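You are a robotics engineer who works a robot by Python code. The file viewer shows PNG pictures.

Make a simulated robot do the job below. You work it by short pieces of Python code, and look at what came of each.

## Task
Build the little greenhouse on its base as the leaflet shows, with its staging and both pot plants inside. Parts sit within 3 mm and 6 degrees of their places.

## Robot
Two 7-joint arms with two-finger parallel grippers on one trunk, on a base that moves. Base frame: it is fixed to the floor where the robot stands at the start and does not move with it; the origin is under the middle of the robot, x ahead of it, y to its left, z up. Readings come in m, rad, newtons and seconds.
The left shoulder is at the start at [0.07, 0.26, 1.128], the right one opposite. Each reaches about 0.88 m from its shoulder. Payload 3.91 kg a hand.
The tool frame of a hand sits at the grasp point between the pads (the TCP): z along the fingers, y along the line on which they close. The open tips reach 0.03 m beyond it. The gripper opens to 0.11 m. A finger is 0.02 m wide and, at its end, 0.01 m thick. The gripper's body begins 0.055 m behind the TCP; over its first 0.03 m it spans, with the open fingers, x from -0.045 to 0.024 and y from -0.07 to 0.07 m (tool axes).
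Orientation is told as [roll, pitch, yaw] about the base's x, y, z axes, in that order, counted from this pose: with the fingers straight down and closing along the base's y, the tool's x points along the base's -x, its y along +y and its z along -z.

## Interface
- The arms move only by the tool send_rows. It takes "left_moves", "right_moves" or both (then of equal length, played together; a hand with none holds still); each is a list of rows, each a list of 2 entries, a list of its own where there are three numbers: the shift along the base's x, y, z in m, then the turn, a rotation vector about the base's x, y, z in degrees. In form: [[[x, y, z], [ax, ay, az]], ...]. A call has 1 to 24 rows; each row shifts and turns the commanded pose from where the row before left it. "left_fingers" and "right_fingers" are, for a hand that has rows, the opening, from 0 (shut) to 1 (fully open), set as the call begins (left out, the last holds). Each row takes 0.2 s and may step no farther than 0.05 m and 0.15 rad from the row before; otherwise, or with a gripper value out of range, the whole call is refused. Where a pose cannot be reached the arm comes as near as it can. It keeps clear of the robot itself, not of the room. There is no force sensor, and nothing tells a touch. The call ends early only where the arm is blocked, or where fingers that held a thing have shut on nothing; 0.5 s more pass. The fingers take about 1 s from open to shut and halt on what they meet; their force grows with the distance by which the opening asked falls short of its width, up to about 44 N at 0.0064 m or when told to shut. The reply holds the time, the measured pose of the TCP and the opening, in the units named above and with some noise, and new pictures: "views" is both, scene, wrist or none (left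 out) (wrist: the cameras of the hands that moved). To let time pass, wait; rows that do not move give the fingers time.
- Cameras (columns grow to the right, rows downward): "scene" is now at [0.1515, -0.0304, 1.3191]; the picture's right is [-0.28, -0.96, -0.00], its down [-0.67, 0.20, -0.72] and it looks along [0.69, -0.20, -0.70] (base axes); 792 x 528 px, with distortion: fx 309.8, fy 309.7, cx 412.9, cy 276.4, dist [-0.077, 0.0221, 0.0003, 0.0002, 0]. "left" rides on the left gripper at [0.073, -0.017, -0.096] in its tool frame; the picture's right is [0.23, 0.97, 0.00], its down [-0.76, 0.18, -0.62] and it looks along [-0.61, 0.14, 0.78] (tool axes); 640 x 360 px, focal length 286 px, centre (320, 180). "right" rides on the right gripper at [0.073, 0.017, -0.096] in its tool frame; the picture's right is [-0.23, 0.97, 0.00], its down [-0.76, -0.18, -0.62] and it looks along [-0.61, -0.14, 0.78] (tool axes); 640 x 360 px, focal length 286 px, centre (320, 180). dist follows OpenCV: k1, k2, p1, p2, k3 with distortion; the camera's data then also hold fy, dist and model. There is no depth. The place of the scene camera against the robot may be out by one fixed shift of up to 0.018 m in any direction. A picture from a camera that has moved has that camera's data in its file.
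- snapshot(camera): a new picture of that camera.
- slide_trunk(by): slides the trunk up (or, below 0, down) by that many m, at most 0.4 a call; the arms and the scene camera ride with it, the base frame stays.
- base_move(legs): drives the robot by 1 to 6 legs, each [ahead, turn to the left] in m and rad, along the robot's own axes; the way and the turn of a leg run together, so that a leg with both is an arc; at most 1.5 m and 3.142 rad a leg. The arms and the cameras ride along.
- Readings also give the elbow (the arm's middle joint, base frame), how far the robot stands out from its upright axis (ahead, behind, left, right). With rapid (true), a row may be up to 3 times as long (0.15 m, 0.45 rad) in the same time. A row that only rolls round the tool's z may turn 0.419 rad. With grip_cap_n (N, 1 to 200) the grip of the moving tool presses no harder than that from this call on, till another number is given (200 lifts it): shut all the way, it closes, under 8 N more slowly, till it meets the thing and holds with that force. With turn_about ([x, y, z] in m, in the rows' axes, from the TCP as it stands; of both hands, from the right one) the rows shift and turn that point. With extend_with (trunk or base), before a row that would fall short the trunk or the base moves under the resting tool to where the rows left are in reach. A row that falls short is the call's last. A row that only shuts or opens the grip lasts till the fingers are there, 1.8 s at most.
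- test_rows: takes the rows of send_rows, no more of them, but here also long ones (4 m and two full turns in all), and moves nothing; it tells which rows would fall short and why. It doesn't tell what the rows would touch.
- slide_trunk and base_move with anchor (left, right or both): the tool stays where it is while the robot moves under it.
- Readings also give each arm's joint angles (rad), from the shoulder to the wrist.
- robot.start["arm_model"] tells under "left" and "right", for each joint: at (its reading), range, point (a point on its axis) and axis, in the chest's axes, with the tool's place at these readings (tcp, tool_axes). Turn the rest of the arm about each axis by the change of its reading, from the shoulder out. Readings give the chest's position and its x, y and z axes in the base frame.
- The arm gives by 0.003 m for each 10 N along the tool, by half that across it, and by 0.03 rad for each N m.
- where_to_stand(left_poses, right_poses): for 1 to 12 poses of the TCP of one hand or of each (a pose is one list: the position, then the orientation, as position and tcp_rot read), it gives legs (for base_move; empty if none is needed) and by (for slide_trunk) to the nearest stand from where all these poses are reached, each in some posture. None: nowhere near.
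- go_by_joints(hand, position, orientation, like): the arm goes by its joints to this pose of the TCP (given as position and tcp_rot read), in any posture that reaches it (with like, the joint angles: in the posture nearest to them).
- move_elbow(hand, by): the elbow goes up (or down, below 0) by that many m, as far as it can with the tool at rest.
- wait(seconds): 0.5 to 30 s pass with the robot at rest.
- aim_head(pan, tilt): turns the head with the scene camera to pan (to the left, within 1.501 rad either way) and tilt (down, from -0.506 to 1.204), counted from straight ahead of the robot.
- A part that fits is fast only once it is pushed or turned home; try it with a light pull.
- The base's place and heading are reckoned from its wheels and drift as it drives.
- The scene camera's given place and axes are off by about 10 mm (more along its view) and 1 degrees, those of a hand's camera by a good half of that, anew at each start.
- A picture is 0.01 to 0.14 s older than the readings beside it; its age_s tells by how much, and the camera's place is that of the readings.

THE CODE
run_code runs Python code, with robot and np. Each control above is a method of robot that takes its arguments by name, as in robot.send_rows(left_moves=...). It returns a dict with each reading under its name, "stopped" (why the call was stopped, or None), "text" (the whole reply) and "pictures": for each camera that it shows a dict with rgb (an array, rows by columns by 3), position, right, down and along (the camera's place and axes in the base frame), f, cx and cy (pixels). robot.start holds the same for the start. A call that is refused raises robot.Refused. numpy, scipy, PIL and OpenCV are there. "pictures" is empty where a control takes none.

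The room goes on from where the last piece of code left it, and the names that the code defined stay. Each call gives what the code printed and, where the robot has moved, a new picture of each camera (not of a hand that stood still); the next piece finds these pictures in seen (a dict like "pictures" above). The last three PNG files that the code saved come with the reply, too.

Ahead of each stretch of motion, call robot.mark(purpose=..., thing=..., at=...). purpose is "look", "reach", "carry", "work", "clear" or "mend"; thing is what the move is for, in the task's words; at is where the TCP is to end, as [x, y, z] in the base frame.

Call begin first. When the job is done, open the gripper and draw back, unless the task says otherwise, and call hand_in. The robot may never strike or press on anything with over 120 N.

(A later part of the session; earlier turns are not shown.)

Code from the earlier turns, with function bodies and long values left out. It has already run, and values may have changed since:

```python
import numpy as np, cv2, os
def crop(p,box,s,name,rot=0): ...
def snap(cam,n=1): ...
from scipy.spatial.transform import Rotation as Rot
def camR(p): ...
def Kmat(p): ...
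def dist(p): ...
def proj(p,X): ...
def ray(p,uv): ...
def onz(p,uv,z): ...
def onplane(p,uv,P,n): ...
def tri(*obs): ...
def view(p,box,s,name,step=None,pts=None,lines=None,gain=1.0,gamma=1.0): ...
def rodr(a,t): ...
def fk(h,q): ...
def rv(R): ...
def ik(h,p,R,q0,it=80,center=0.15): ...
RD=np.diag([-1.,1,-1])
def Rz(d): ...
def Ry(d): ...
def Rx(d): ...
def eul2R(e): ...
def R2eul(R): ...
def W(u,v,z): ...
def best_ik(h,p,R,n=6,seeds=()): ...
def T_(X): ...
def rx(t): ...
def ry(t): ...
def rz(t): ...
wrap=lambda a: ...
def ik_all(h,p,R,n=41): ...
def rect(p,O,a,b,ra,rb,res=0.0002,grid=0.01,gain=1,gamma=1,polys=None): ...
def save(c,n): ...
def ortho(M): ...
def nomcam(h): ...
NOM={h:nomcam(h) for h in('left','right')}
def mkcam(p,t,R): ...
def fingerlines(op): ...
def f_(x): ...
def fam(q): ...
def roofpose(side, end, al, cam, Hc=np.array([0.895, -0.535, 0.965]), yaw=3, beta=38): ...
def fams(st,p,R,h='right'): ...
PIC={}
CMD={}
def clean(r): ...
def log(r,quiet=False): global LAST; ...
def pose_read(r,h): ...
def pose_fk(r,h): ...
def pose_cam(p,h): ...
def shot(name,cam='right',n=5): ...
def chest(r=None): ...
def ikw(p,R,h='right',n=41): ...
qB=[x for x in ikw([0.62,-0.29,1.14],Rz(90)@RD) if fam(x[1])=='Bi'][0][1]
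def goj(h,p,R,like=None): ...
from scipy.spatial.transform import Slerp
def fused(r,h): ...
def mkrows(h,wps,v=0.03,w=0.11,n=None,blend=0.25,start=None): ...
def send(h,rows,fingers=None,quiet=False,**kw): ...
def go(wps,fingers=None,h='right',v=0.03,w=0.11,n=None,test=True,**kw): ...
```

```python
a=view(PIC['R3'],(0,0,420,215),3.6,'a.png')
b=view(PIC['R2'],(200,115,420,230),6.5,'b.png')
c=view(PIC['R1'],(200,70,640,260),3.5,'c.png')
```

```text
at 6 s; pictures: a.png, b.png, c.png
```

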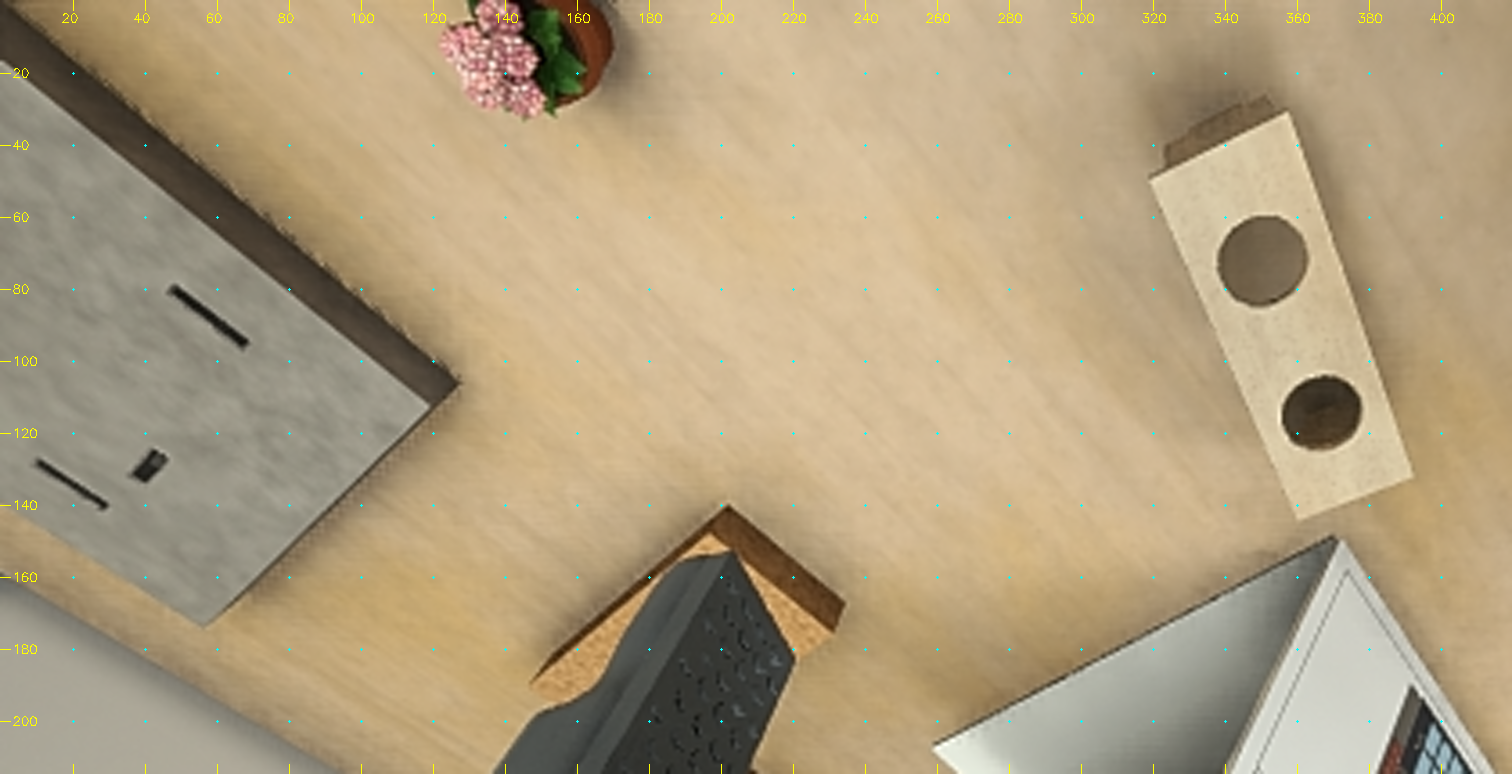

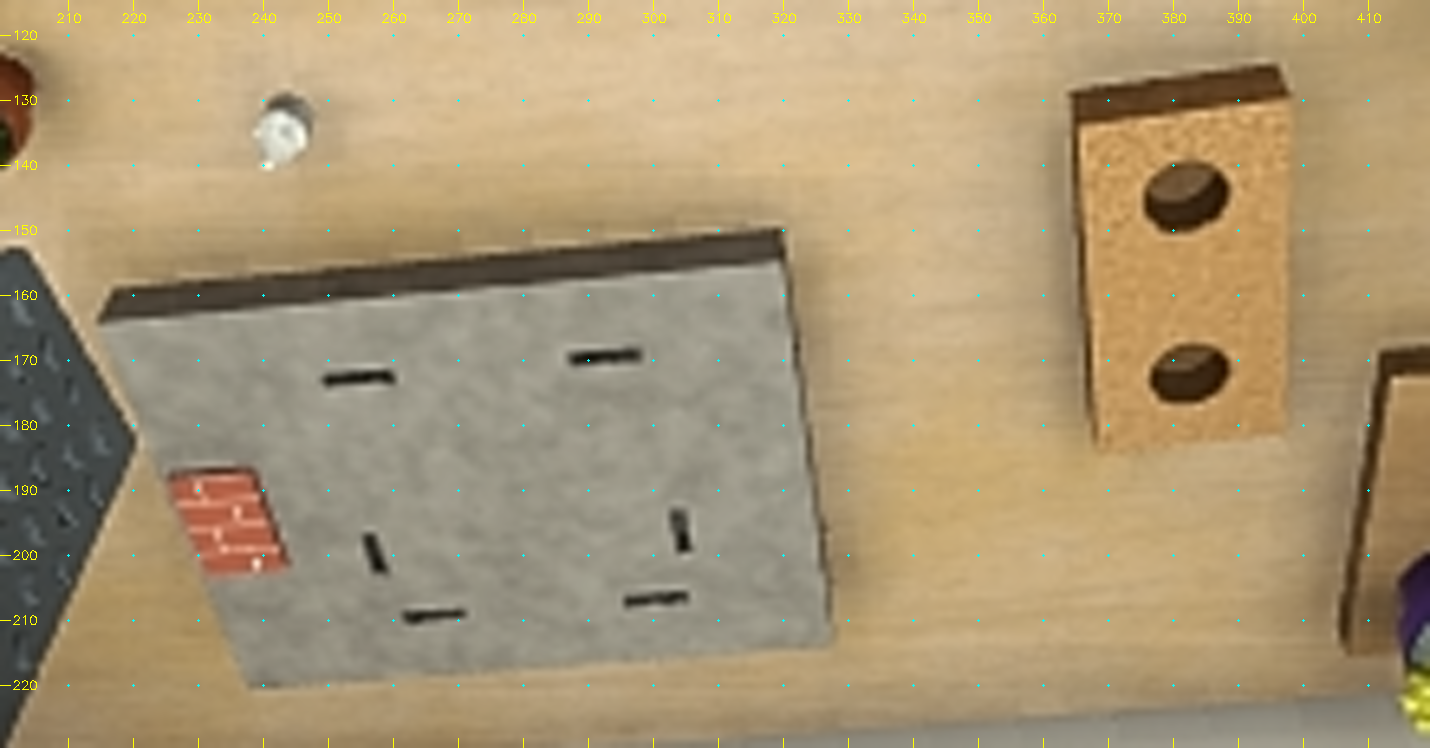

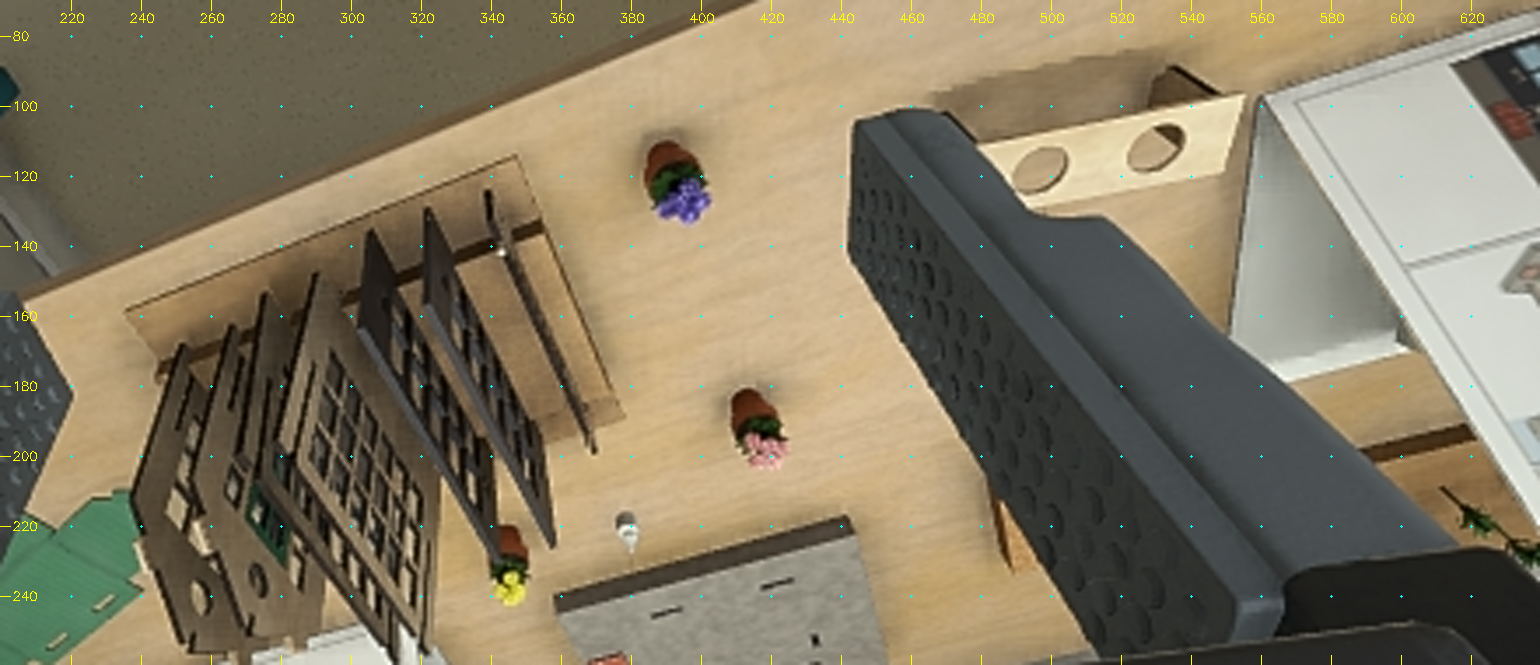

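```python
class PD(dict):
    used=None
    def __getitem__(s,k):
        if s.used is not None: s.used.add(k)
        return dict.__getitem__(s,k)
P=PD(); PRI={}; SIG={}
def par(k,v,s,reset=False):
    if reset or k not in P: P[k]=float(v)
    PRI[k]=(float(v),float(s))
AX=('x','y','z','a','b','c'); D2R=np.pi/180
def par6(k,v=(0,)*6,s=(1,)*6,reset=False):
    for a,vv,ss in zip(AX,v,s): par(k+'.'+a,vv,ss,reset)
def get6(k):
    return np.array([P[k+'.x'],P[k+'.y'],P[k+'.z']])*1e-3, rz(P[k+'.c']*D2R)@ry(P[k+'.b']*D2R)@rx(P[k+'.a']*D2R)
def mul(*Ts):
    t,R=Ts[0]
    for t2,R2 in Ts[1:]: t=t+R@np.asarray(t2,float); R=R@R2
    return t,R
def inv(T): return -T[1].T@T[0],T[1].T
I3=np.eye(3); Z3=np.zeros(3)
def reg(p):
    h=p['cam']
    if h=='scene': p['T0']=(np.array(p['position']),camR(p)); par6('pic'+p['name'],s=(1.5,)*3+(0.2,)*3)
    else:
        a,Ra=pose_read(p['rd'],h); b,Rb=pose_fk(p['rd'],h); c,Rc=pose_cam(p,h); p['T0']=((a+b*0.6+c)/2.6,ortho(Ra+0.5*Rb+Rc)); par6('pic'+p['name'],s=(0.7,)*3+(0.1,)*3)
    par6('st%d'%p['stand'],s=(4,4,0.3,0.03,0.03,0.4)); p.setdefault('state',dict(STATE))
for h,s in(('right',1),('left',1),('scene',2)): par6('cam'+h,s=(5*s,5*s,8*s,0.7*s,0.7*s,0.7*s)); par('f'+h,1,0.003)
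def toolT(p): return mul(get6('st%d'%p['stand']),p['T0'],get6('pic'+p['name']))
def mount(h): return mul(NOM[h],get6('cam'+h)) if h!='scene' else get6('camscene')
def camT(p): return mul(toolT(p),mount(p['cam']))
def cal(p):
    if isinstance(p,str): p=PIC[p]
    q=mkcam(p,*camT(p)); q['f']=p['f']*P['f'+p['cam']]
    if 'fy' in p: q['fy']=p['fy']*P['f'+p['cam']]
    return q
def pj(p,X):
    t,R=camT(p); Y=(X-t)@R; z=np.maximum(Y[:,2],1e-3); x=Y[:,0]/z; y=Y[:,1]/z; f=p['f']*P['f'+p['cam']]
    if 'dist' in p:
        k1,k2,p1,p2,_=p['dist']; r2=np.minimum(x*x+y*y,4); d=1+k1*r2+k2*r2*r2; x,y=x*d+2*p1*x*y+p2*(r2+2*x*x),y*d+p1*(r2+2*y*y)+2*p2*x*y
    return np.stack([f*x+p['cx'],f*y+p['cy']],1)
BLK={}; STATE={}; GEO={}; POSE={}
def solve(it=4,keys=None,free=None,verbose=True,c=2.0):
    B={k:b for k,b in BLK.items() if keys is None or keys(k)}; dep={}
    for k,b in B.items():
        P.used=set(); b(); dep[k]=[u for u in P.used if PRI[u][1]>0 and (free is None or free(u))]; P.used=None
    B={k:b for k,b in B.items() if dep[k]}
    names=sorted(set().union(*dep.values())); ix={n:i for i,n in enumerate(names)}
    for _ in range(it):
        H=np.diag([1/PRI[n][1]**2 for n in names]); g=np.array([(P[n]-PRI[n][0])/PRI[n][1]**2 for n in names]); ss=[]
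        for k,b in B.items():
            r=b(); w=1/(1+(r/c)**2); J=np.empty((len(r),len(dep[k]))); ss.append(r)
            for j,n in enumerate(dep[k]):
                v=P[n]; P[n]=v+1e-4; J[:,j]=(b()-r)/1e-4; P[n]=v
            i=[ix[n] for n in dep[k]]; H[np.ix_(i,i)]+=J.T@(J*w[:,None]); g[i]+=J.T@(r*w)
        d=np.linalg.solve(H,-g)
        for n,dd in zip(names,d): P[n]=P[n]+dd
    global COV
    Cv=np.linalg.inv(H); COV=(names,Cv); SIG.update(zip(names,np.sqrt(np.diag(Cv))))
    if verbose: ss=np.concatenate(ss); print('solve n',len(ss),'med',np.median(np.abs(ss)).round(2),'>3:',int((np.abs(ss)>3).sum()),'step',np.abs(d).max().round(3))
def show(*pre):
    for q in pre: print(q,' '.join('%s=%.2f(%.2f)'%(k[len(q):],P[k],SIG.get(k,0)) for k in P if k.startswith(q)))
def ptobs(pn,name,fn,uv,s=0.5):
    p=PIC[pn]; uv=np.atleast_2d(np.array(uv,float)); BLK[(pn,'pt',name)]=lambda:((pj(p,np.atleast_2d(fn(p)))-uv)/s).ravel()
def freept(name,obs,s=0.5):
    X,_=tri(*[(cal(k),uv) for k,uv in obs.items()])
    for a,v in zip('xyz',X): par('pt_'+name+'.'+a,v*1e3,100,True)
    for k,uv in obs.items(): ptobs(k,name,lambda p,name=name:getpt(name),uv,s)
def getpt(name): return np.array([P['pt_'+name+'.'+a] for a in 'xyz'])*1e-3
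def rc(x,y,a,b): return np.array([[x-a,y-b],[x+a,y-b],[x+a,y+b],[x-a,y+b]],float)
def circ(x,y,r,n=16): t=np.arange(n)*2*np.pi/n; r=r/np.cos(np.pi/n)**0.67; return np.c_[x+r*np.cos(t),y+r*np.sin(t)]
# house frame: x depth (away), y left, z up; origin house centre on base top ; mm
par6('base',(985,-350,815,0,0,14),(30,30,20,0.05,0.05,5))
for k,v,s in(('hw',75,5),('yl',92,5),('yr',113,5),('t',14,3),('sx',50,4),('sy',38,4),('sl',11,2),('sw',2.3,0.5),('gx',26,4),('gy',52,4),('gl',8,2)): par('B.'+k,v,s)
def g_base():
    L=[np.array([[-P['B.hw'],-P['B.yr']],[P['B.hw'],-P['B.yr']],[P['B.hw'],P['B.yl']],[-P['B.hw'],P['B.yl']]])]
    L+=[rc(a*P['B.sx'],b*P['B.sy'],P['B.sw'],P['B.sl']) for a in(-1,1) for b in(-1,1)]+[rc(P['B.gx'],b*P['B.gy'],P['B.gl'],P['B.sw']) for b in(-1,1)]
    return [(L,P['B.t'],(np.array([0,0,-P['B.t']/2]),I3))]
GEO['base']=g_base; POSE['base']=lambda p:get6('base'); STATE['base']='base'
RV=np.array([[1,0,0],[0,0,-1],[0,1,0.]])  # plate in x-z plane
par6('stag0',(640,-205,850,0,0,0),(30,30,20,0.1,0.1,5))
for k,v,s in(('hw',19,3),('hl',57,4),('lw',17,3),('h',42,5),('tw',7.5,2),('th',8,3),('ly',52,3),('hy',26,4),('hr',12,2),('t',4,0.4)): par('S.'+k,v,s)
def g_stag():
    t=P['S.t']; lw,h,tw,th=P['S.lw'],P['S.h'],P['S.tw'],P['S.th']
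    leg=np.array([[-lw,-t],[-lw,-h],[-tw,-h],[-tw,-h-th+2],[-tw+1.5,-h-th],[tw-1.5,-h-th],[tw,-h-th+2],[tw,-h],[lw,-h],[lw,-t]])
    return [([rc(0,0,P['S.hw'],P['S.hl']),circ(0,P['S.hy'],P['S.hr']),circ(0,-P['S.hy'],P['S.hr'])],t,(np.array([0,0,-t/2]),I3))]+[([leg],t,(np.array([0,s*P['S.ly'],0]),RV)) for s in(-1,1)]
GEO['stag']=g_stag; POSE['stag0']=lambda p:get6('stag0'); STATE['stag']='stag0'
def on(posekey,fn): 
    def f(p): t,R=POSE[posekey](p); return np.atleast_2d(np.array(fn(),float))*1e-3@R.T+t
    return f
for p in PIC.values(): reg(p)
BP=dict(nl=lambda:[-P['B.hw'],P['B.yl'],0],nr=lambda:[-P['B.hw'],-P['B.yr'],0],fl=lambda:[P['B.hw'],P['B.yl'],0],fr=lambda:[P['B.hw'],-P['B.yr'],0],nlb=lambda:[-P['B.hw'],P['B.yl'],-P['B.t']],nrb=lambda:[-P['B.hw'],-P['B.yr'],-P['B.t']],
 snl=lambda:[-P['B.sx'],P['B.sy'],0],snr=lambda:[-P['B.sx'],-P['B.sy'],0],sfl=lambda:[P['B.sx'],P['B.sy'],0],sfr=lambda:[P['B.sx'],-P['B.sy'],0],gl=lambda:[P['B.gx'],P['B.gy'],0],gr=lambda:[P['B.gx'],-P['B.gy'],0])
ob={'R3':dict(nl=(119.3,112.5),nlb=(127,106),fl=(56,173.7),snl=(57.5,87.5),sfl=(19.4,133.9),gl=(41.3,129)),
'R2':dict(nl=(319.8,154.6),nr=(214.6,164.3),fl=(327.4,213.7),fr=(237.5,220.6),nrb=(217.2,159),snl=(292.6,169.5),snr=(254.7,172.7),sfl=(300.5,206.7),sfr=(266.2,209.3),gl=(304.3,196.3),gr=(257.2,199.7)),
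'R1':dict(nl=(444,221.7),nr=(358.3,244.6),nlb=(441.7,216.8),nrb=(357.8,239.7),snl=(421.7,236.2),snr=(390,244.7),gl=(432.6,252.4)),
'R0':dict(nl=(456,248.7),nlb=(453.3,242),nrb=(361,264.8),snl=(431,263),snr=(396.7,271.2))}
for pn,o in ob.items():
    for k,uv in o.items(): ptobs(pn,'b'+k,on('base',BP[k]),uv)
SP=dict(fr=lambda:[P['S.hw'],-P['S.hl'],0],nr=lambda:[-P['S.hw'],-P['S.hl'],0],fl=lambda:[P['S.hw'],P['S.hl'],0],nl=lambda:[-P['S.hw'],P['S.hl'],0],hr=lambda:[0,-P['S.hy'],0],hl=lambda:[0,P['S.hy'],0])
for pn,o in {'R3':dict(fr=(318.8,49.4),nr=(357.3,31),fl=(360.2,144.2),nl=(392.2,132),hr=(350.4,72.3),hl=(366.8,114.8)),'R1':dict(hr=(497,118.5),hl=(530.3,112.3),fl=(549.5,118.6),nl=(555.3,97))}.items():
    for k,uv in o.items(): ptobs(pn,'s'+k,on('stag0',SP[k]),uv,0.7)
freept('h1',{'R3':(201.7,140),'R2':(364,128.8)}); freept('h2',{'R3':(234.5,167.3),'R2':(396,124.4)}); freept('h3',{'R3':(231.6,175.5),'R2':(398.3,129.3)}); freept('h4',{'R3':(146.5,190.5),'R2':(368.5,184),'R1':(489.5,233.5)})
freept('lf',{'R3':(370.8,148.6),'R1':(558.6,97.5)},1)
freept('rk1',{'R0':(350.2,135.5),'R1':(347,114.3)}); freept('rk2',{'R0':(225.5,182),'R1':(235.5,158.3)});freept('rk3',{'R0':(384.3,213.5),'R1':(378.6,188.5),'R2':(244.3,85)})
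par('F.w',10,1); par('F.z',30,0.3); par('F.y',0,0.5); par('F.x0',0,0.3); par('F.y0',0,0.3)
def fingerobs(pn,uvs,s=0.7):
    for (sy,sx),uv in uvs.items():
        def f(p,sx=sx,sy=sy):
            t,R=toolT(p); return t+R@np.array([sx*P['F.w']+P['F.x0'],P['F.y0']+sy*(p['rd'][p['cam']+'_opening']*500+P['F.y']),P['F.z']])*1e-3
        ptobs(pn,'fing%d%d'%(sy,sx),f,uv,s)
fingerobs('R3',{(1,1):(444,104.3),(1,-1):(441.8,142),(-1,1):(203,152.8),(-1,-1):(220.6,182.3)})
solve(4,c=100); solve(4); show('camright','fright','base','B.','stag0','S.','F.','st0','st1','picR')
print({k:BLK[k]().round(1) for k in BLK if np.abs(BLK[k]()).max()>1.5})
```

```text
solve n 122 med 0.24 >3: 0 step 0.001
solve n 122 med 0.23 >3: 0 step 0.0
camright .x=-0.27(0.65) .y=-4.59(0.58) .z=11.48(1.30) .a=0.00(0.19) .b=-0.06(0.20) .c=-0.33(0.15)
fright =1.00(0.00)
base .x=957.10(6.08) .y=-365.02(5.60) .z=813.29(3.90) .a=0.00(0.05) .b=0.00(0.05) .c=10.83(0.37)
B. hw=75.26(0.95) yl=90.30(0.99) yr=105.05(1.15) t=16.39(0.67) sx=48.01(0.68) sy=36.18(0.46) sl=11.00(0.00) sw=2.30(0.00) gx=20.22(0.71) gy=48.57(0.64) gl=8.00(0.00)
stag0 .x=611.83(3.45) .y=-210.26(4.59) .z=846.10(3.78) .a=0.00(0.10) .b=-0.00(0.10) .c=-0.01(0.46)
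S. hw=17.72(0.38) hl=52.93(0.80) lw=17.00(0.00) h=42.00(0.00) tw=7.50(0.00) th=8.00(0.00) ly=52.00(0.00) hy=23.21(0.50) hr=12.00(0.00) t=4.00(0.00)
F. w=9.39(0.20) z=29.98(0.30) y=0.19(0.47) x0=0.01(0.30) y0=-0.01(0.30)
st0 .x=0.43(3.18) .y=0.11(3.17) .z=0.03(0.30) .a=-0.00(0.03) .b=-0.00(0.03) .c=-0.04(0.29)
st1 .x=0.54(3.13) .y=0.26(3.15) .z=-0.02(0.30) .a=0.00(0.03) .b=0.00(0.03) .c=0.16(0.29)
picR 0.x=-0.03(0.65) 0.y=-0.12(0.63) 0.z=0.20(0.66) 0.a=0.03(0.09) 0.b=0.03(0.09) 0.c=0.03(0.09) 1.x=0.02(0.65) 1.y=0.12(0.63) 1.z=-0.34(0.64) 1.a=-0.03(0.09) 1.b=-0.03(0.08) 1.c=-0.02(0.08) 2.x=0.10(0.65) 2.y=0.05(0.65) 2.z=-0.09(0.66) 2.a=-0.01(0.09) 2.b=-0.00(0.09) 2.c=0.03(0.09) 3.x=-0.02(0.65) 3.y=-0.12(0.66) 3.z=0.22(0.67) 3.a=0.02(0.10) 3.b=-0.00(0.10) 3.c=-0.04(0.09)
{}
at 6 s; pictures: none, as the robot has not moved
```

```python
par6('st1',s=(0,)*6,reset=True)
def reg(p):
    h=p['cam']
    if h=='scene': p['T0']=(np.array(p['position']),camR(p)); par6('pic'+p['name'],s=(1.5,)*3+(0.2,)*3)
    else:
        a,Ra=pose_read(p['rd'],h); b,Rb=pose_fk(p['rd'],h); c,Rc=pose_cam(p,h); p['T0']=((a+b*0.6+c)/2.6,ortho(Ra+0.5*Rb+Rc)); par6('pic'+p['name'],s=(0.7,)*3+(0.1,)*3)
    if 'st%d.x'%p['stand'] not in P: par6('st%d'%p['stand'],s=(5,5,0.3,0.03,0.03,0.5))
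    p.setdefault('state',dict(STATE)); return p
solve(2)
go([([0.612,-0.219,0.92],Rz(90)@RD)],fingers=0.06)
reg(shot('R4'));reg(shot('C4','scene'))
view(PIC['R4'],(160,0,520,270),4,'a.png')
```

```text
solve n 122 med 0.22 >3: 0 step 1.799
t 8.0 R [ 0.6093 -0.219   0.9231] [-0.23  0.11 89.95] op 0.0599 q [-0.91  2.43  0.41  2.19 -0.76  0.05  1.5 ] chest [0.1023, 0.0075, 1.199]
   meas-cmd mm [-2.2  0.5  2.9] deg [-0.14 -0.2   0.03]
at 8 s; pictures: scene, right, a.png
```

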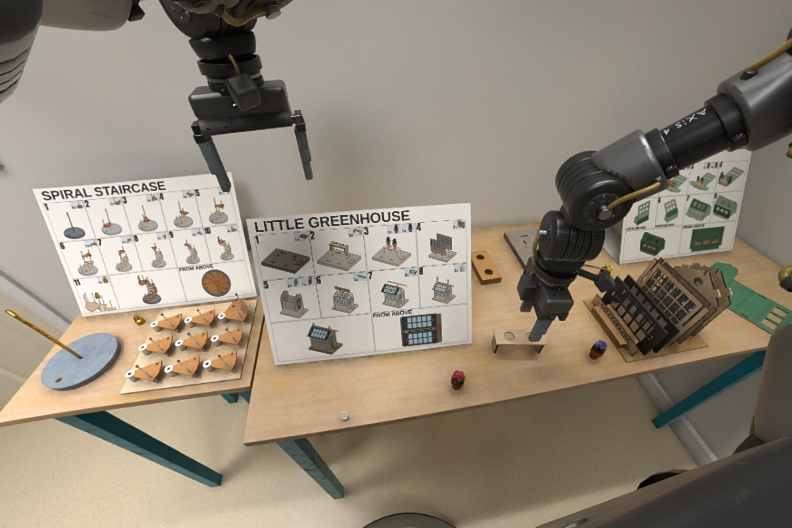

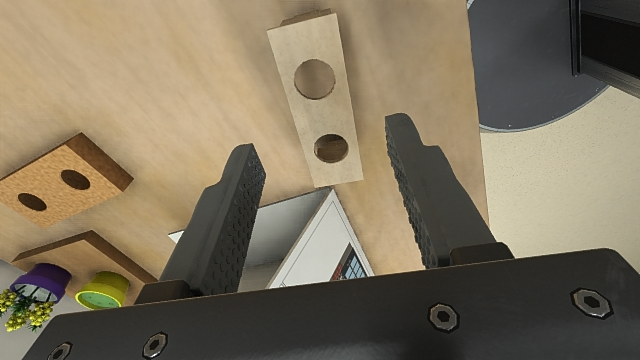

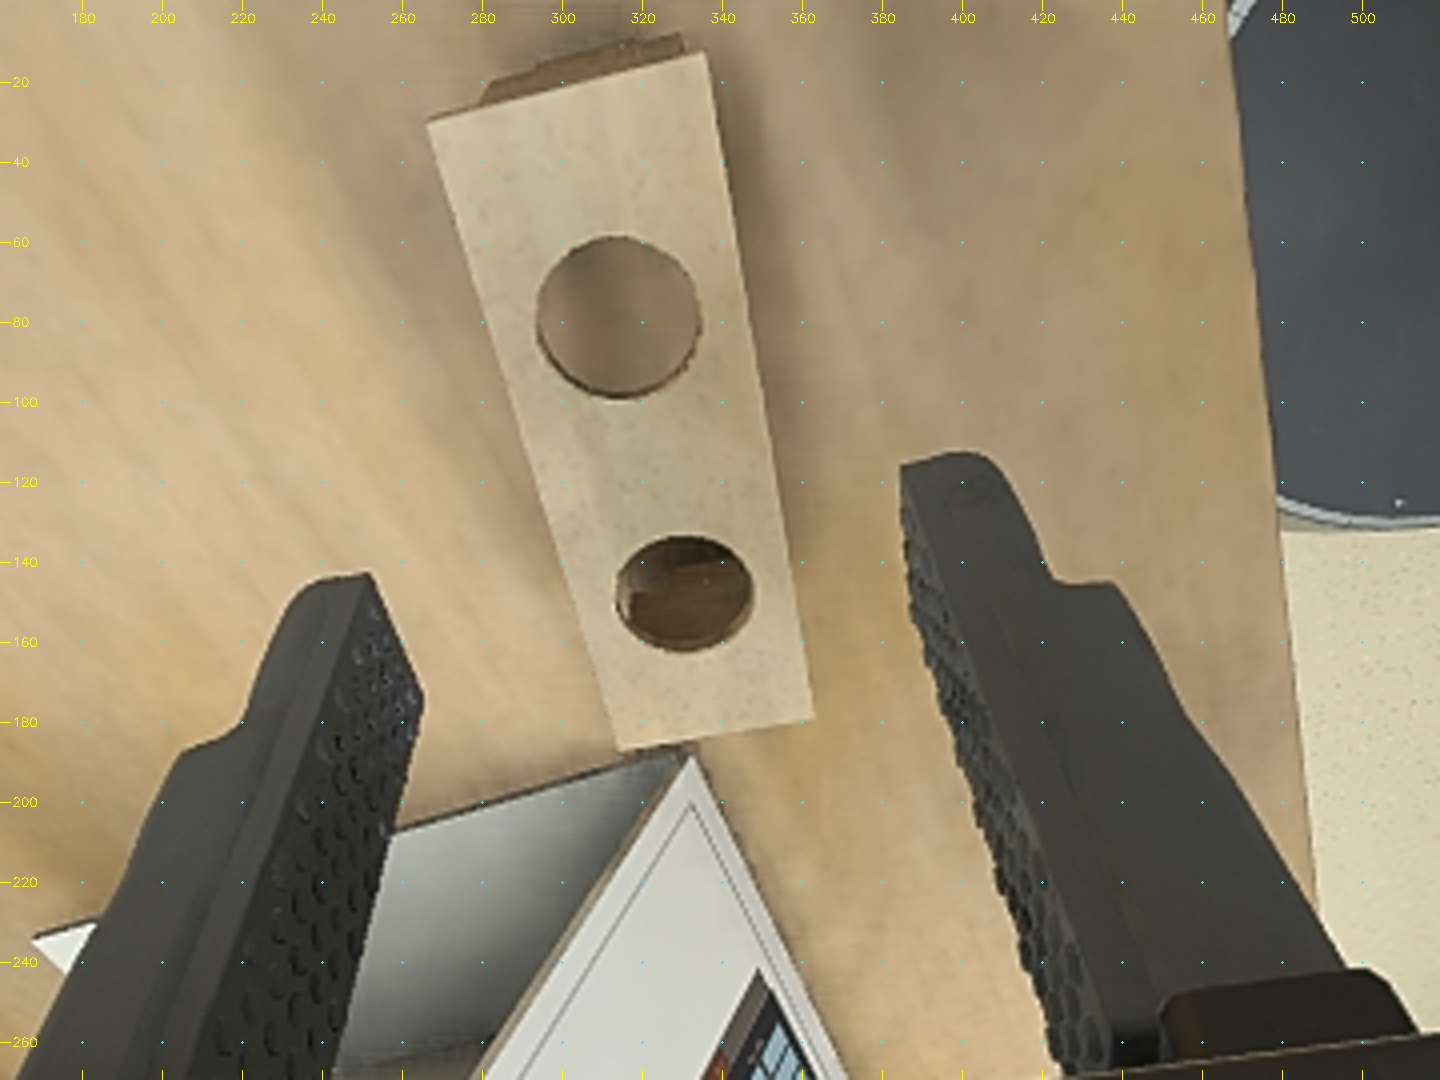

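```python
from scipy.ndimage import map_coordinates
def prisms(o,T):
    out=[]
    for loops,t,(tl,Rl) in GEO[o](): out.append((loops,t,mul(T,(tl*1e-3,Rl))))
    return out
def edges(o,T):
    A=[];B=[]
    for loops,t,(tt,R) in prisms(o,T):
        a=np.concatenate(loops); b=np.concatenate([np.roll(l,-1,0) for l in loops])
        for s in(1,-1):
            off=tt+R[:,2]*s*t*5e-4; A.append(a*1e-3@R[:,:2].T+off); B.append(b*1e-3@R[:,:2].T+off)
    return np.concatenate(A),np.concatenate(B)
def finger_prisms(p):
    if p['cam']=='scene': return []
    op=p['rd'][p['cam']+'_opening']*500; T=toolT(p); Rl=np.array([[0,0,1],[1,0,0],[0,1,0.]])
    prof=np.array([[-0.8,31],[11.5,31],[12,15],[17,11],[22,-60],[-0.8,-60]])
    return [([(prof+[op,0])*[s,1]],22.5,mul(T,(Z3,Rl))) for s in(1,-1)]
BODY={'right':np.array([[25,360],[45,310],[65,288],[115,286],[120,298],[560,250],[570,228],[640,220],[640,360]]),'left':np.array([[0,360],[0,210],[40,175],[100,180],[105,193],[515,256],[570,258],[640,330],[640,360]])}
def hidden(o,X,prs):
    hid=np.zeros(len(X),bool)
    for loops,t,(tt,R) in prs:
        a=(o-tt)@R*1e3; b=(X-tt)@R*1e3; d=b-a; L=np.linalg.norm(d,axis=1); dz=np.where(np.abs(d[:,2])<1e-9,1e-9,d[:,2]); h=t/2-0.03
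        s0,s1=np.sort(np.stack([(-h-a[2])/dz,(h-a[2])/dz]),0); s0=np.maximum(s0,0); s1=np.minimum(s1,1-0.3/L)
        lo=loops[0].min(0)-1; hi=loops[0].max(0)+1
        for k in(0,1):
            dk=np.where(np.abs(d[:,k])<1e-9,1e-9,d[:,k]); e0,e1=np.sort(np.stack([(lo[k]-a[k])/dk,(hi[k]-a[k])/dk]),0); s0=np.maximum(s0,e0); s1=np.minimum(s1,e1)
        ok=np.where((s1>s0)&~hid)[0]
        if not len(ok): continue
        M=np.zeros(tuple(((hi-lo)*8).astype(int)[::-1]+2),np.uint8)
        for i,l in enumerate(loops): cv2.fillPoly(M,[np.round((l-lo)*8).astype(np.int32)],int(i==0))
        M=cv2.erode(M,np.ones((3,3),np.uint8))
        for f in np.linspace(0.02,0.98,9):
            q=a[:2]+d[ok,:2]*(s0[ok]+f*(s1[ok]-s0[ok]))[:,None]; q=np.round((q-lo)*8).astype(int); hid[ok]|=M[np.clip(q[:,1],0,M.shape[0]-1),np.clip(q[:,0],0,M.shape[1]-1)]>0
    return hid
def samples(p,ch=6):
    prs=finger_prisms(p); out={}
    for o,k in p['state'].items(): prs+=prisms(o,POSE[k](p))
    ct,cR=camT(p); H,W_=p['rgb'].shape[:2]; M=np.ones((H,W_),np.uint8); M[:2]=M[-2:]=0; M[:,:2]=M[:,-2:]=0
    for m in ([BODY[p['cam']]] if p['cam'] in BODY else [])+p.get('mask',[]): cv2.fillPoly(M,[np.array(m,np.int32)],0)
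    for o,k in p['state'].items():
        A,B=edges(o,POSE[k](p)); a,b=pj(p,A),pj(p,B); L=np.linalg.norm(b-a,axis=1); front=((A-ct)@cR[:,2]>0.02)&((B-ct)@cR[:,2]>0.02)
        n=np.where(front,np.clip(np.round(L/ch),1,120),0).astype(int); ei=np.repeat(np.arange(len(A)),n)
        if not len(ei): continue
        f=np.concatenate([(np.arange(m)+0.5)/m for m in n if m]); df=0.5/n[ei]; D=(B-A)[ei]; X=A[ei]+D*f[:,None]; uv=pj(p,X); iu=np.round(uv).astype(int)
        ok=(iu[:,0]>=0)&(iu[:,0]<W_)&(iu[:,1]>=0)&(iu[:,1]<H); ok[ok]=M[iu[ok,1],iu[ok,0]]>0
        if ok.any(): ok[ok]=~hidden(ct,X[ok],prs)
        if ok.any(): out[o]=dict(ei=ei[ok],uv=uv[ok],a=pj(p,X-D*df[:,None])[ok],b=pj(p,X+D*df[:,None])[ok],X=X[ok])
    return out
def measure(pn,objs=None,r=2.0,thr=7,s=0.45,ch=6,filt=None,minsep=1.8):
    p=PIC[pn]; S=samples(p,ch)
    if not S: return {}
    UV=np.concatenate([v['uv'] for v in S.values()]); TT=np.concatenate([v['b']-v['a'] for v in S.values()]); LL=np.linalg.norm(TT,axis=1); TT=TT/(LL[:,None]+1e-9); cnt={}
    for o,v in S.items():
        if objs and o not in objs: continue
        BLK.pop((pn,'edge',o),None)
        T=v['b']-v['a']; L=np.linalg.norm(T,axis=1); T=T/(L[:,None]+1e-9); N=np.c_[-T[:,1],T[:,0]]; d=np.arange(-r-1,r+1.01,0.125)
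        Q=v['uv'][:,None,None]+N[:,None,None]*d[None,:,None,None]+T[:,None,None]*(np.linspace(-0.35,0.35,5)[None,None,:,None]*L[:,None,None,None])
        sh=Q.shape[:3]; Qf=Q.reshape(sh[0],-1,2).astype(np.float32)
        I=cv2.remap(cv2.GaussianBlur(p['rgb'].astype(np.float32),(0,0),0.5),Qf[...,0],Qf[...,1],cv2.INTER_CUBIC,borderMode=cv2.BORDER_REPLICATE).reshape(*sh,3).mean(2)
        G=np.linalg.norm(I[:,8:]-I[:,:-8],axis=2)/1.73; dd=d[4:-4]; E=[];U=[]
        keep=np.ones(len(L),bool)
        if filt: t_,R_=POSE[p['state'][o]](p); keep=filt((v['X']-t_)@R_*1e3)
        for i in range(len(L)):
            if L[i]<2.0 or not keep[i]: continue
            rel=UV-v['uv'][i]; dn=rel@N[i]; near=(np.abs(rel@T[i])<(L[i]+LL)*0.4)&(np.abs(TT@T[i])>0.8)&(np.abs(dn)>0.35)&(np.abs(dn)<2*r+1)
            lo,hi=-r,r
            if near.any():
                x=dn[near]
                if np.abs(x).min()<minsep: continue
                if (x>0).any(): hi=min(r,x[x>0].min()/2)
                if (x<0).any(): lo=max(-r,x[x<0].max()/2)
            g=G[i]; m=np.where((g[1:-1]>=g[:-2])&(g[1:-1]>g[2:])&(g[1:-1]>thr)&(dd[1:-1]>lo)&(dd[1:-1]<hi))[0]+1
            if not len(m): continue
            j=m[np.argmax(g[m]*np.exp(-0.5*(dd[m]/r)**2))]
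            if g[j]<0.45*g[max(0,j-14):j+15].max(): continue
            x=dd[j]+0.125*0.5*(g[j-1]-g[j+1])/(g[j-1]-2*g[j]+g[j+1]-1e-9); E.append(v['ei'][i]); U.append(v['uv'][i]+N[i]*x)
        cnt[o]=(len(E),len(L))
        if len(E)<2: continue
        E=np.array(E); U=np.array(U); w=1/(s*np.sqrt(np.maximum(1,np.bincount(E)[E]/6)))
        def res(p=p,o=o,E=E,U=U,w=w):
            A,B=edges(o,POSE[p['state'][o]](p)); ab=pj(p,np.r_[A[E],B[E]]); a,b=ab[:len(E)],ab[len(E):]; t=b-a; return w*(t[:,0]*(U-a)[:,1]-t[:,1]*(U-a)[:,0])/np.linalg.norm(t,axis=1)
        BLK[(pn,'edge',o)]=res; p.setdefault('meas',{})[o]=U
    return cnt
def over(pn,box,s,name,dots=True,extra=None,**kw):
    p=PIC[pn]; S=samples(p,3); ls=[np.array([a,b]) for v in S.values() for a,b in zip(v['a'],v['b'])]
    c=view(p,box,s,None,lines=ls+(extra or []),**kw); x0,y0=max(0,box[0]),max(0,box[1])
    if dots:
        for o,U in p.get('meas',{}).items():
            if (pn,'edge',o) in BLK:
                for u,v in U: cv2.circle(c,(int(round((u-x0+0.5)*s-0.5)),int(round((v-y0+0.5)*s-0.5))),2,(0,255,0),-1)
    if name: save(c,name)
    return c
for k,uv in dict(fr=(266,31),nr=(336,12.4),fl=(314,187.3),nl=(363,178.7)).items(): ptobs('R4','s'+k,on('stag0',SP[k]),uv,0.7)
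fingerobs('R4',{(1,1):(384.5,116),(-1,1):(251.7,142.6),(-1,-1):(265.3,174.5)})
for k,uv in dict(h1=(82,132),h2=(134.3,179),h3=(123.5,192.3),lf=(330.5,185.5)).items(): ptobs('R4',k,lambda p,k=k:getpt(k),uv,1.0)
ptobs('R4','leg1',on('stag0',lambda:[P['S.lw'],-P['S.ly']-P['S.t']/2,-P['S.h']]),(282.3,19.6),0.7); ptobs('R4','leg2',on('stag0',lambda:[-P['S.lw'],-P['S.ly']-P['S.t']/2,-P['S.h']]),(329.4,7.6),0.7)
ptobs('R1','leg3',on('stag0',lambda:[-P['S.lw'],P['S.ly'],-P['S.h']]),(534.5,88.7),0.7)
BLK[('c','stagfoot')]=lambda:np.array([(P['stag0.z']-P['S.h']-P['S.th']-P['base.z']+P['B.t'])/0.2,(P['S.ly']-P['B.gy'])/0.05])
solve(3)
for it in range(2):
    for pn in('R0','R1','R2','R3','R4'): print(pn,measure(pn))
    solve(3)
show('camright','fright','base','B.','stag0','S.','F.','picR3','picR4')
over('R4',(240,0,400,200),5,'a.png'); over('R3',(0,0,420,215),3.6,'b.png');
```

```text
solve n 152 med 0.21 >3: 0 step 0.029
R0 {'base': (32, 38), 'stag': (51, 68)}
R1 {'base': (46, 69), 'stag': (35, 71)}
R2 {'base': (78, 110), 'stag': (18, 32)}
R3 {'base': (103, 130), 'stag': (61, 123)}
R4 {'stag': (133, 190)}
solve n 709 med 0.17 >3: 3 step 0.052
R0 {'base': (33, 38), 'stag': (36, 68)}
R1 {'base': (41, 66), 'stag': (29, 70)}
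R2 {'base': (74, 110), 'stag': (17, 31)}
R3 {'base': (102, 129), 'stag': (59, 122)}
R4 {'stag': (131, 189)}
solve n 674 med 0.16 >3: 0 step 0.167
camright .x=0.00(0.47) .y=-4.50(0.43) .z=10.46(1.04) .a=0.01(0.11) .b=-0.11(0.14) .c=-0.34(0.13)
fright =1.00(0.00)
base .x=953.72(2.02) .y=-367.87(1.30) .z=815.74(1.72) .a=0.02(0.05) .b=0.00(0.05) .c=10.77(0.19)
B. hw=75.10(0.49) yl=90.11(0.51) yr=104.44(0.65) t=17.28(0.26) sx=48.09(0.34) sy=35.97(0.28) sl=10.63(0.21) sw=2.14(0.12) gx=19.76(0.38) gy=48.15(0.28) gl=8.30(0.41)
stag0 .x=609.91(0.60) .y=-212.53(0.82) .z=847.56(1.54) .a=0.02(0.09) .b=0.01(0.09) .c=-0.24(0.19)
S. hw=17.95(0.12) hl=52.96(0.33) lw=15.11(0.14) h=42.30(0.58) tw=9.40(0.48) th=6.82(0.54) ly=48.16(0.28) hy=23.04(0.15) hr=11.39(0.09) t=3.67(0.21)
F. w=9.50(0.16) z=29.98(0.30) y=0.68(0.32) x0=0.02(0.29) y0=0.04(0.29)
picR3 .x=-0.26(0.50) .y=0.37(0.47) .z=-0.07(0.49) .a=0.01(0.08) .b=-0.02(0.09) .c=-0.04(0.07)
picR4 .x=0.47(0.51) .y=-0.30(0.51) .z=0.30(0.61) .a=-0.01(0.09) .b=0.03(0.09) .c=0.01(0.08)
at 8 s; pictures: a.png, b.png
```

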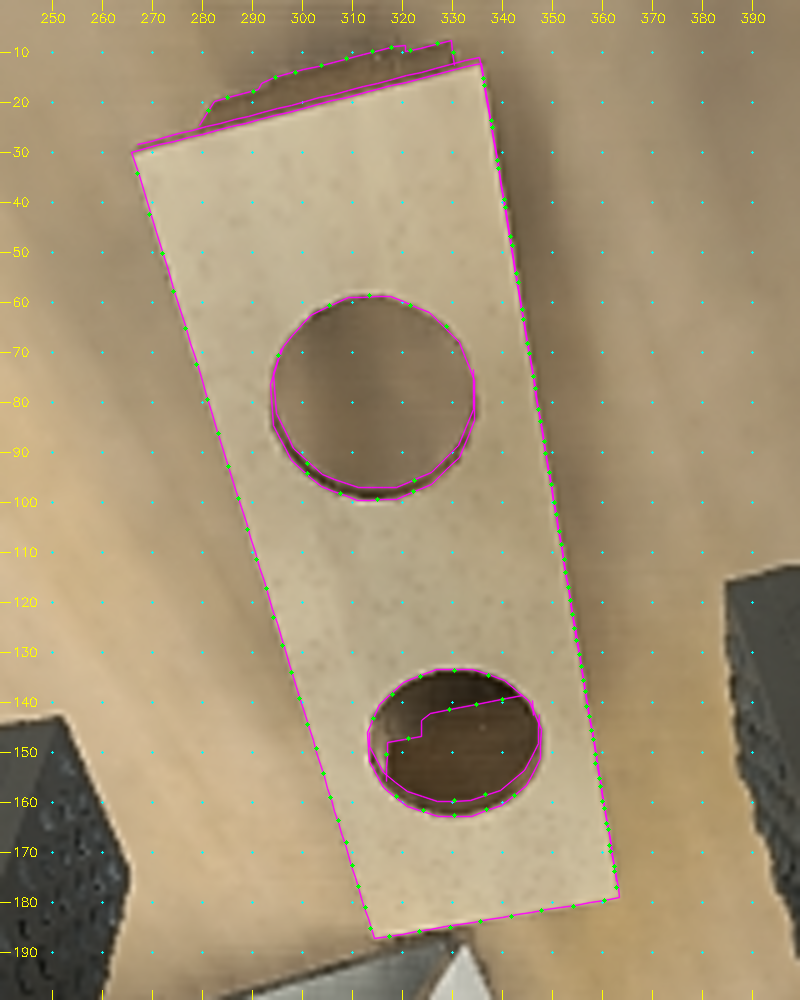

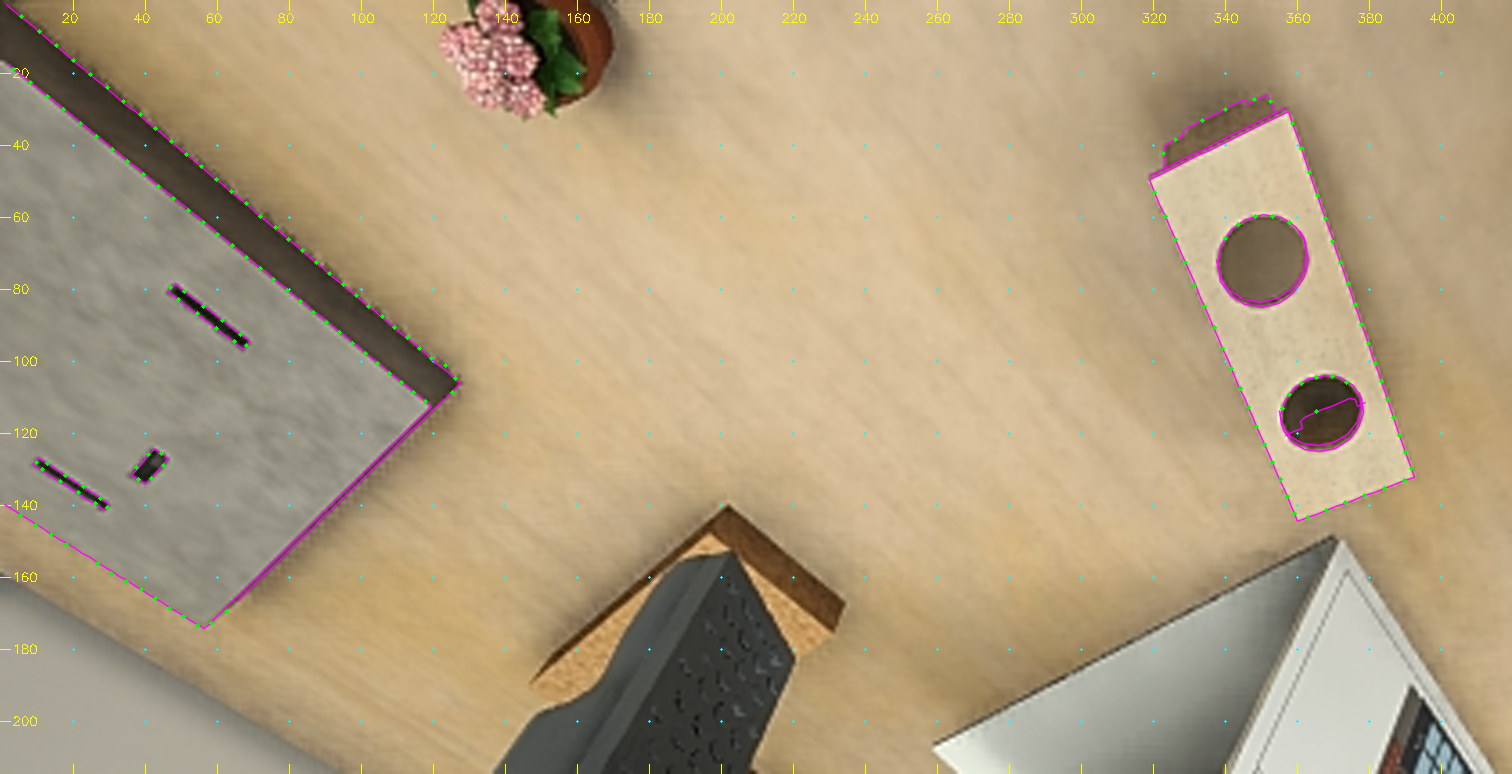

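```python
for pn in('R3','R4'): p=PIC[pn]; print(pose_read(p['rd'],'right')[0],pose_fk(p['rd'],'right')[0],pose_cam(p,'right')[0],toolT(p)[0],p['cmd'][0])
p=snap('right',3); print(pose_cam(p,'right')[0],np.abs(p['rgb']-PIC['R4']['rgb']).mean(),np.abs(p['rgb']-PIC['R4']['rgb']).max())
a=view(PIC['R0'],(540,95,600,150),14,None,gamma=0.7); b=over('R0',(540,95,600,150),14,None); save(np.hstack([a,b]),'a.png')
view(PIC['C2'],(485,320,555,365),16,'b.png',gamma=0.7);
```

```text
[ 0.6285 -0.2591  1.0295] [ 0.6284 -0.2587  1.0295] [ 0.6287 -0.2606  1.029 ] [ 0.6283 -0.2593  1.0294] [ 0.63 -0.26  1.03]
[ 0.6093 -0.219   0.9231] [ 0.6103 -0.218   0.9227] [ 0.6085 -0.2183  0.9224] [ 0.6095 -0.219   0.9224] [ 0.612 -0.219  0.92 ]
[ 0.6085 -0.2183  0.9224] 2.1443744 9.066666
at 8 s; pictures: a.png, b.png
```

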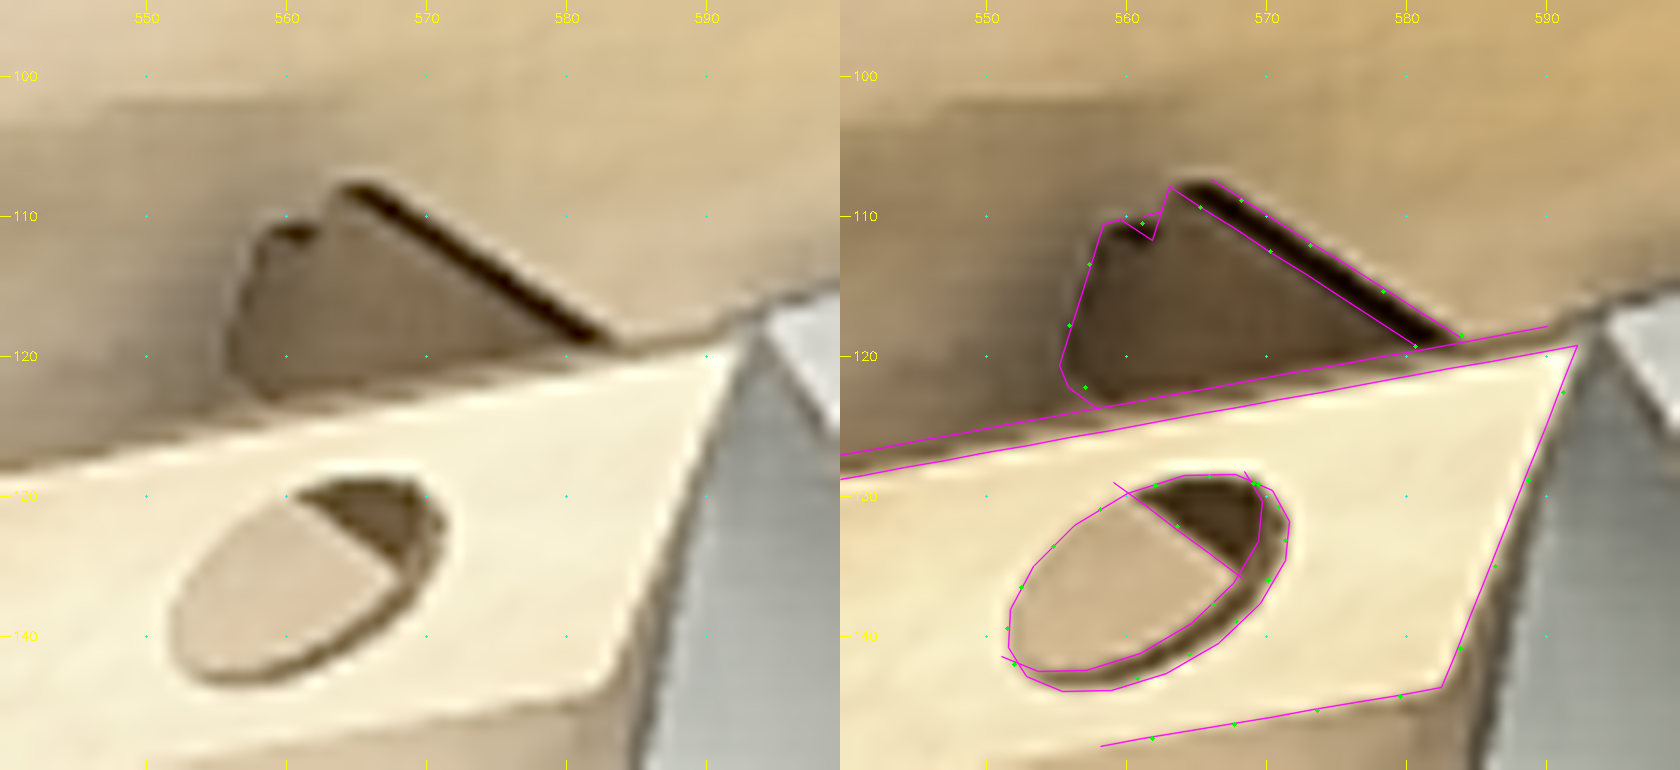

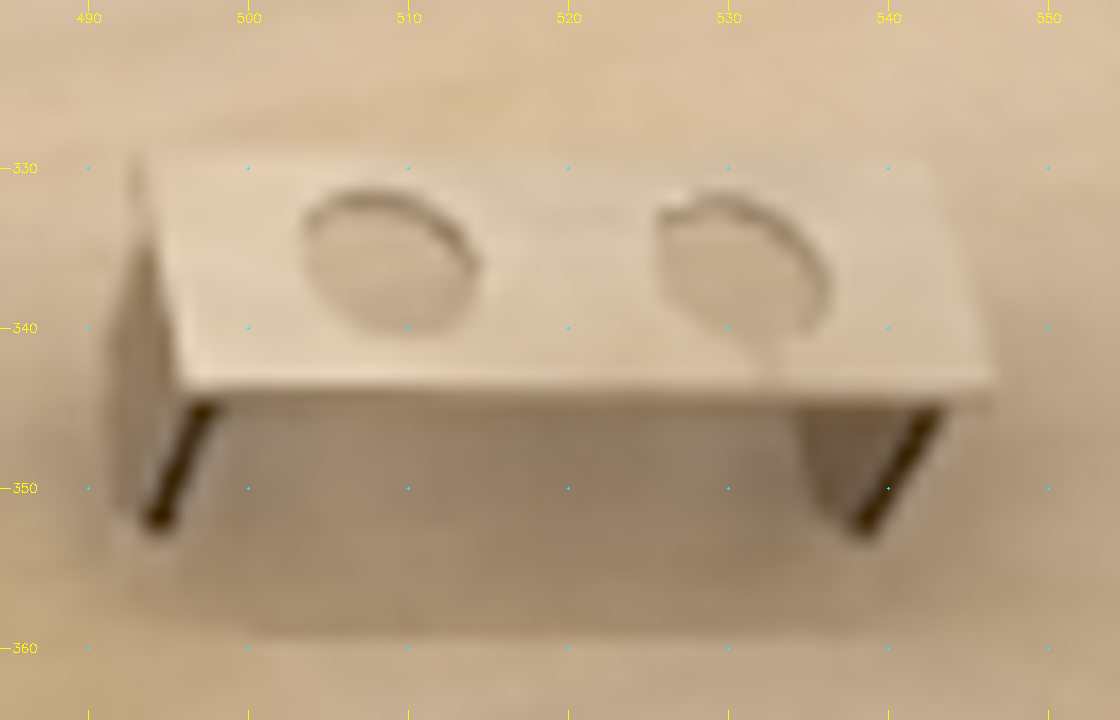

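```python
def rel(pn,p,R):
    # commanded pose that brings the tool to model pose (p,R), given picture pn
    t,Rt=toolT(PIC[pn]); c,Rc=PIC[pn]['cmd']; Rs=get6('st%d'%PIC[pn]['stand'])[1]
    return c+Rs.T@(np.array(p)-t), ortho(Rs.T@R@Rt.T@Rs@Rc)
def fitpic(pn,its=(3,2,1.5),objs=None,free=None,v=False,**kw):
    for r in its:
        c=measure(pn,objs,r=r,**kw); solve(2,keys=lambda k:k[0]==pn,free=lambda u:u.startswith('pic'+pn+'.') or (free is not None and u.startswith(tuple(free))),verbose=False)
    p=PIC[pn]; t,R=toolT(p); rs={k[2]:round(float(np.median(np.abs(b()))),2) for k,b in BLK.items() if k[0]==pn and k[1]=='edge'}
    print(pn,c,rs)
    if 'cmd' in p:
        ts,Rs=mul(inv(get6('st%d'%p['stand'])),(t,R)); print('   tool',t,'est-cmd',((ts-p['cmd'][0])*1e3).round(2),np.degrees(rv(Rs@p['cmd'][1].T)).round(2))
Ts=get6('stag0')
go([rel('R4',Ts[0]+Ts[1]@[0,-0.010,0.018],Rz(P['stag0.c']+90)@RD)],fingers=0.05,v=0.02)
reg(shot('R5')); fitpic('R5'); print(mul(inv(get6('stag0')),toolT(PIC['R5']))[0])
over('R5',(160,0,520,270),4,'a.png');
```

```text
t 9.3 R [ 0.6131 -0.2223  0.8656] [-0.11  0.11 89.95] op 0.0496 q [-1.08  2.44  0.41  2.12 -0.69 -0.05  1.46] chest [0.1018, 0.0073, 1.1991]
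   meas-cmd mm [0.7 1.  2.7] deg [-0.25 -0.29  0.16]
R5 {'stag': (4, 209)} {'stag': 1.06}
   tool [ 0.6134 -0.2216  0.8656] est-cmd [1.04 1.   2.44] [-0.26 -0.27  0.06]
[ 0.0035 -0.009   0.018 ]
at 9 s; pictures: scene, right, a.png
```

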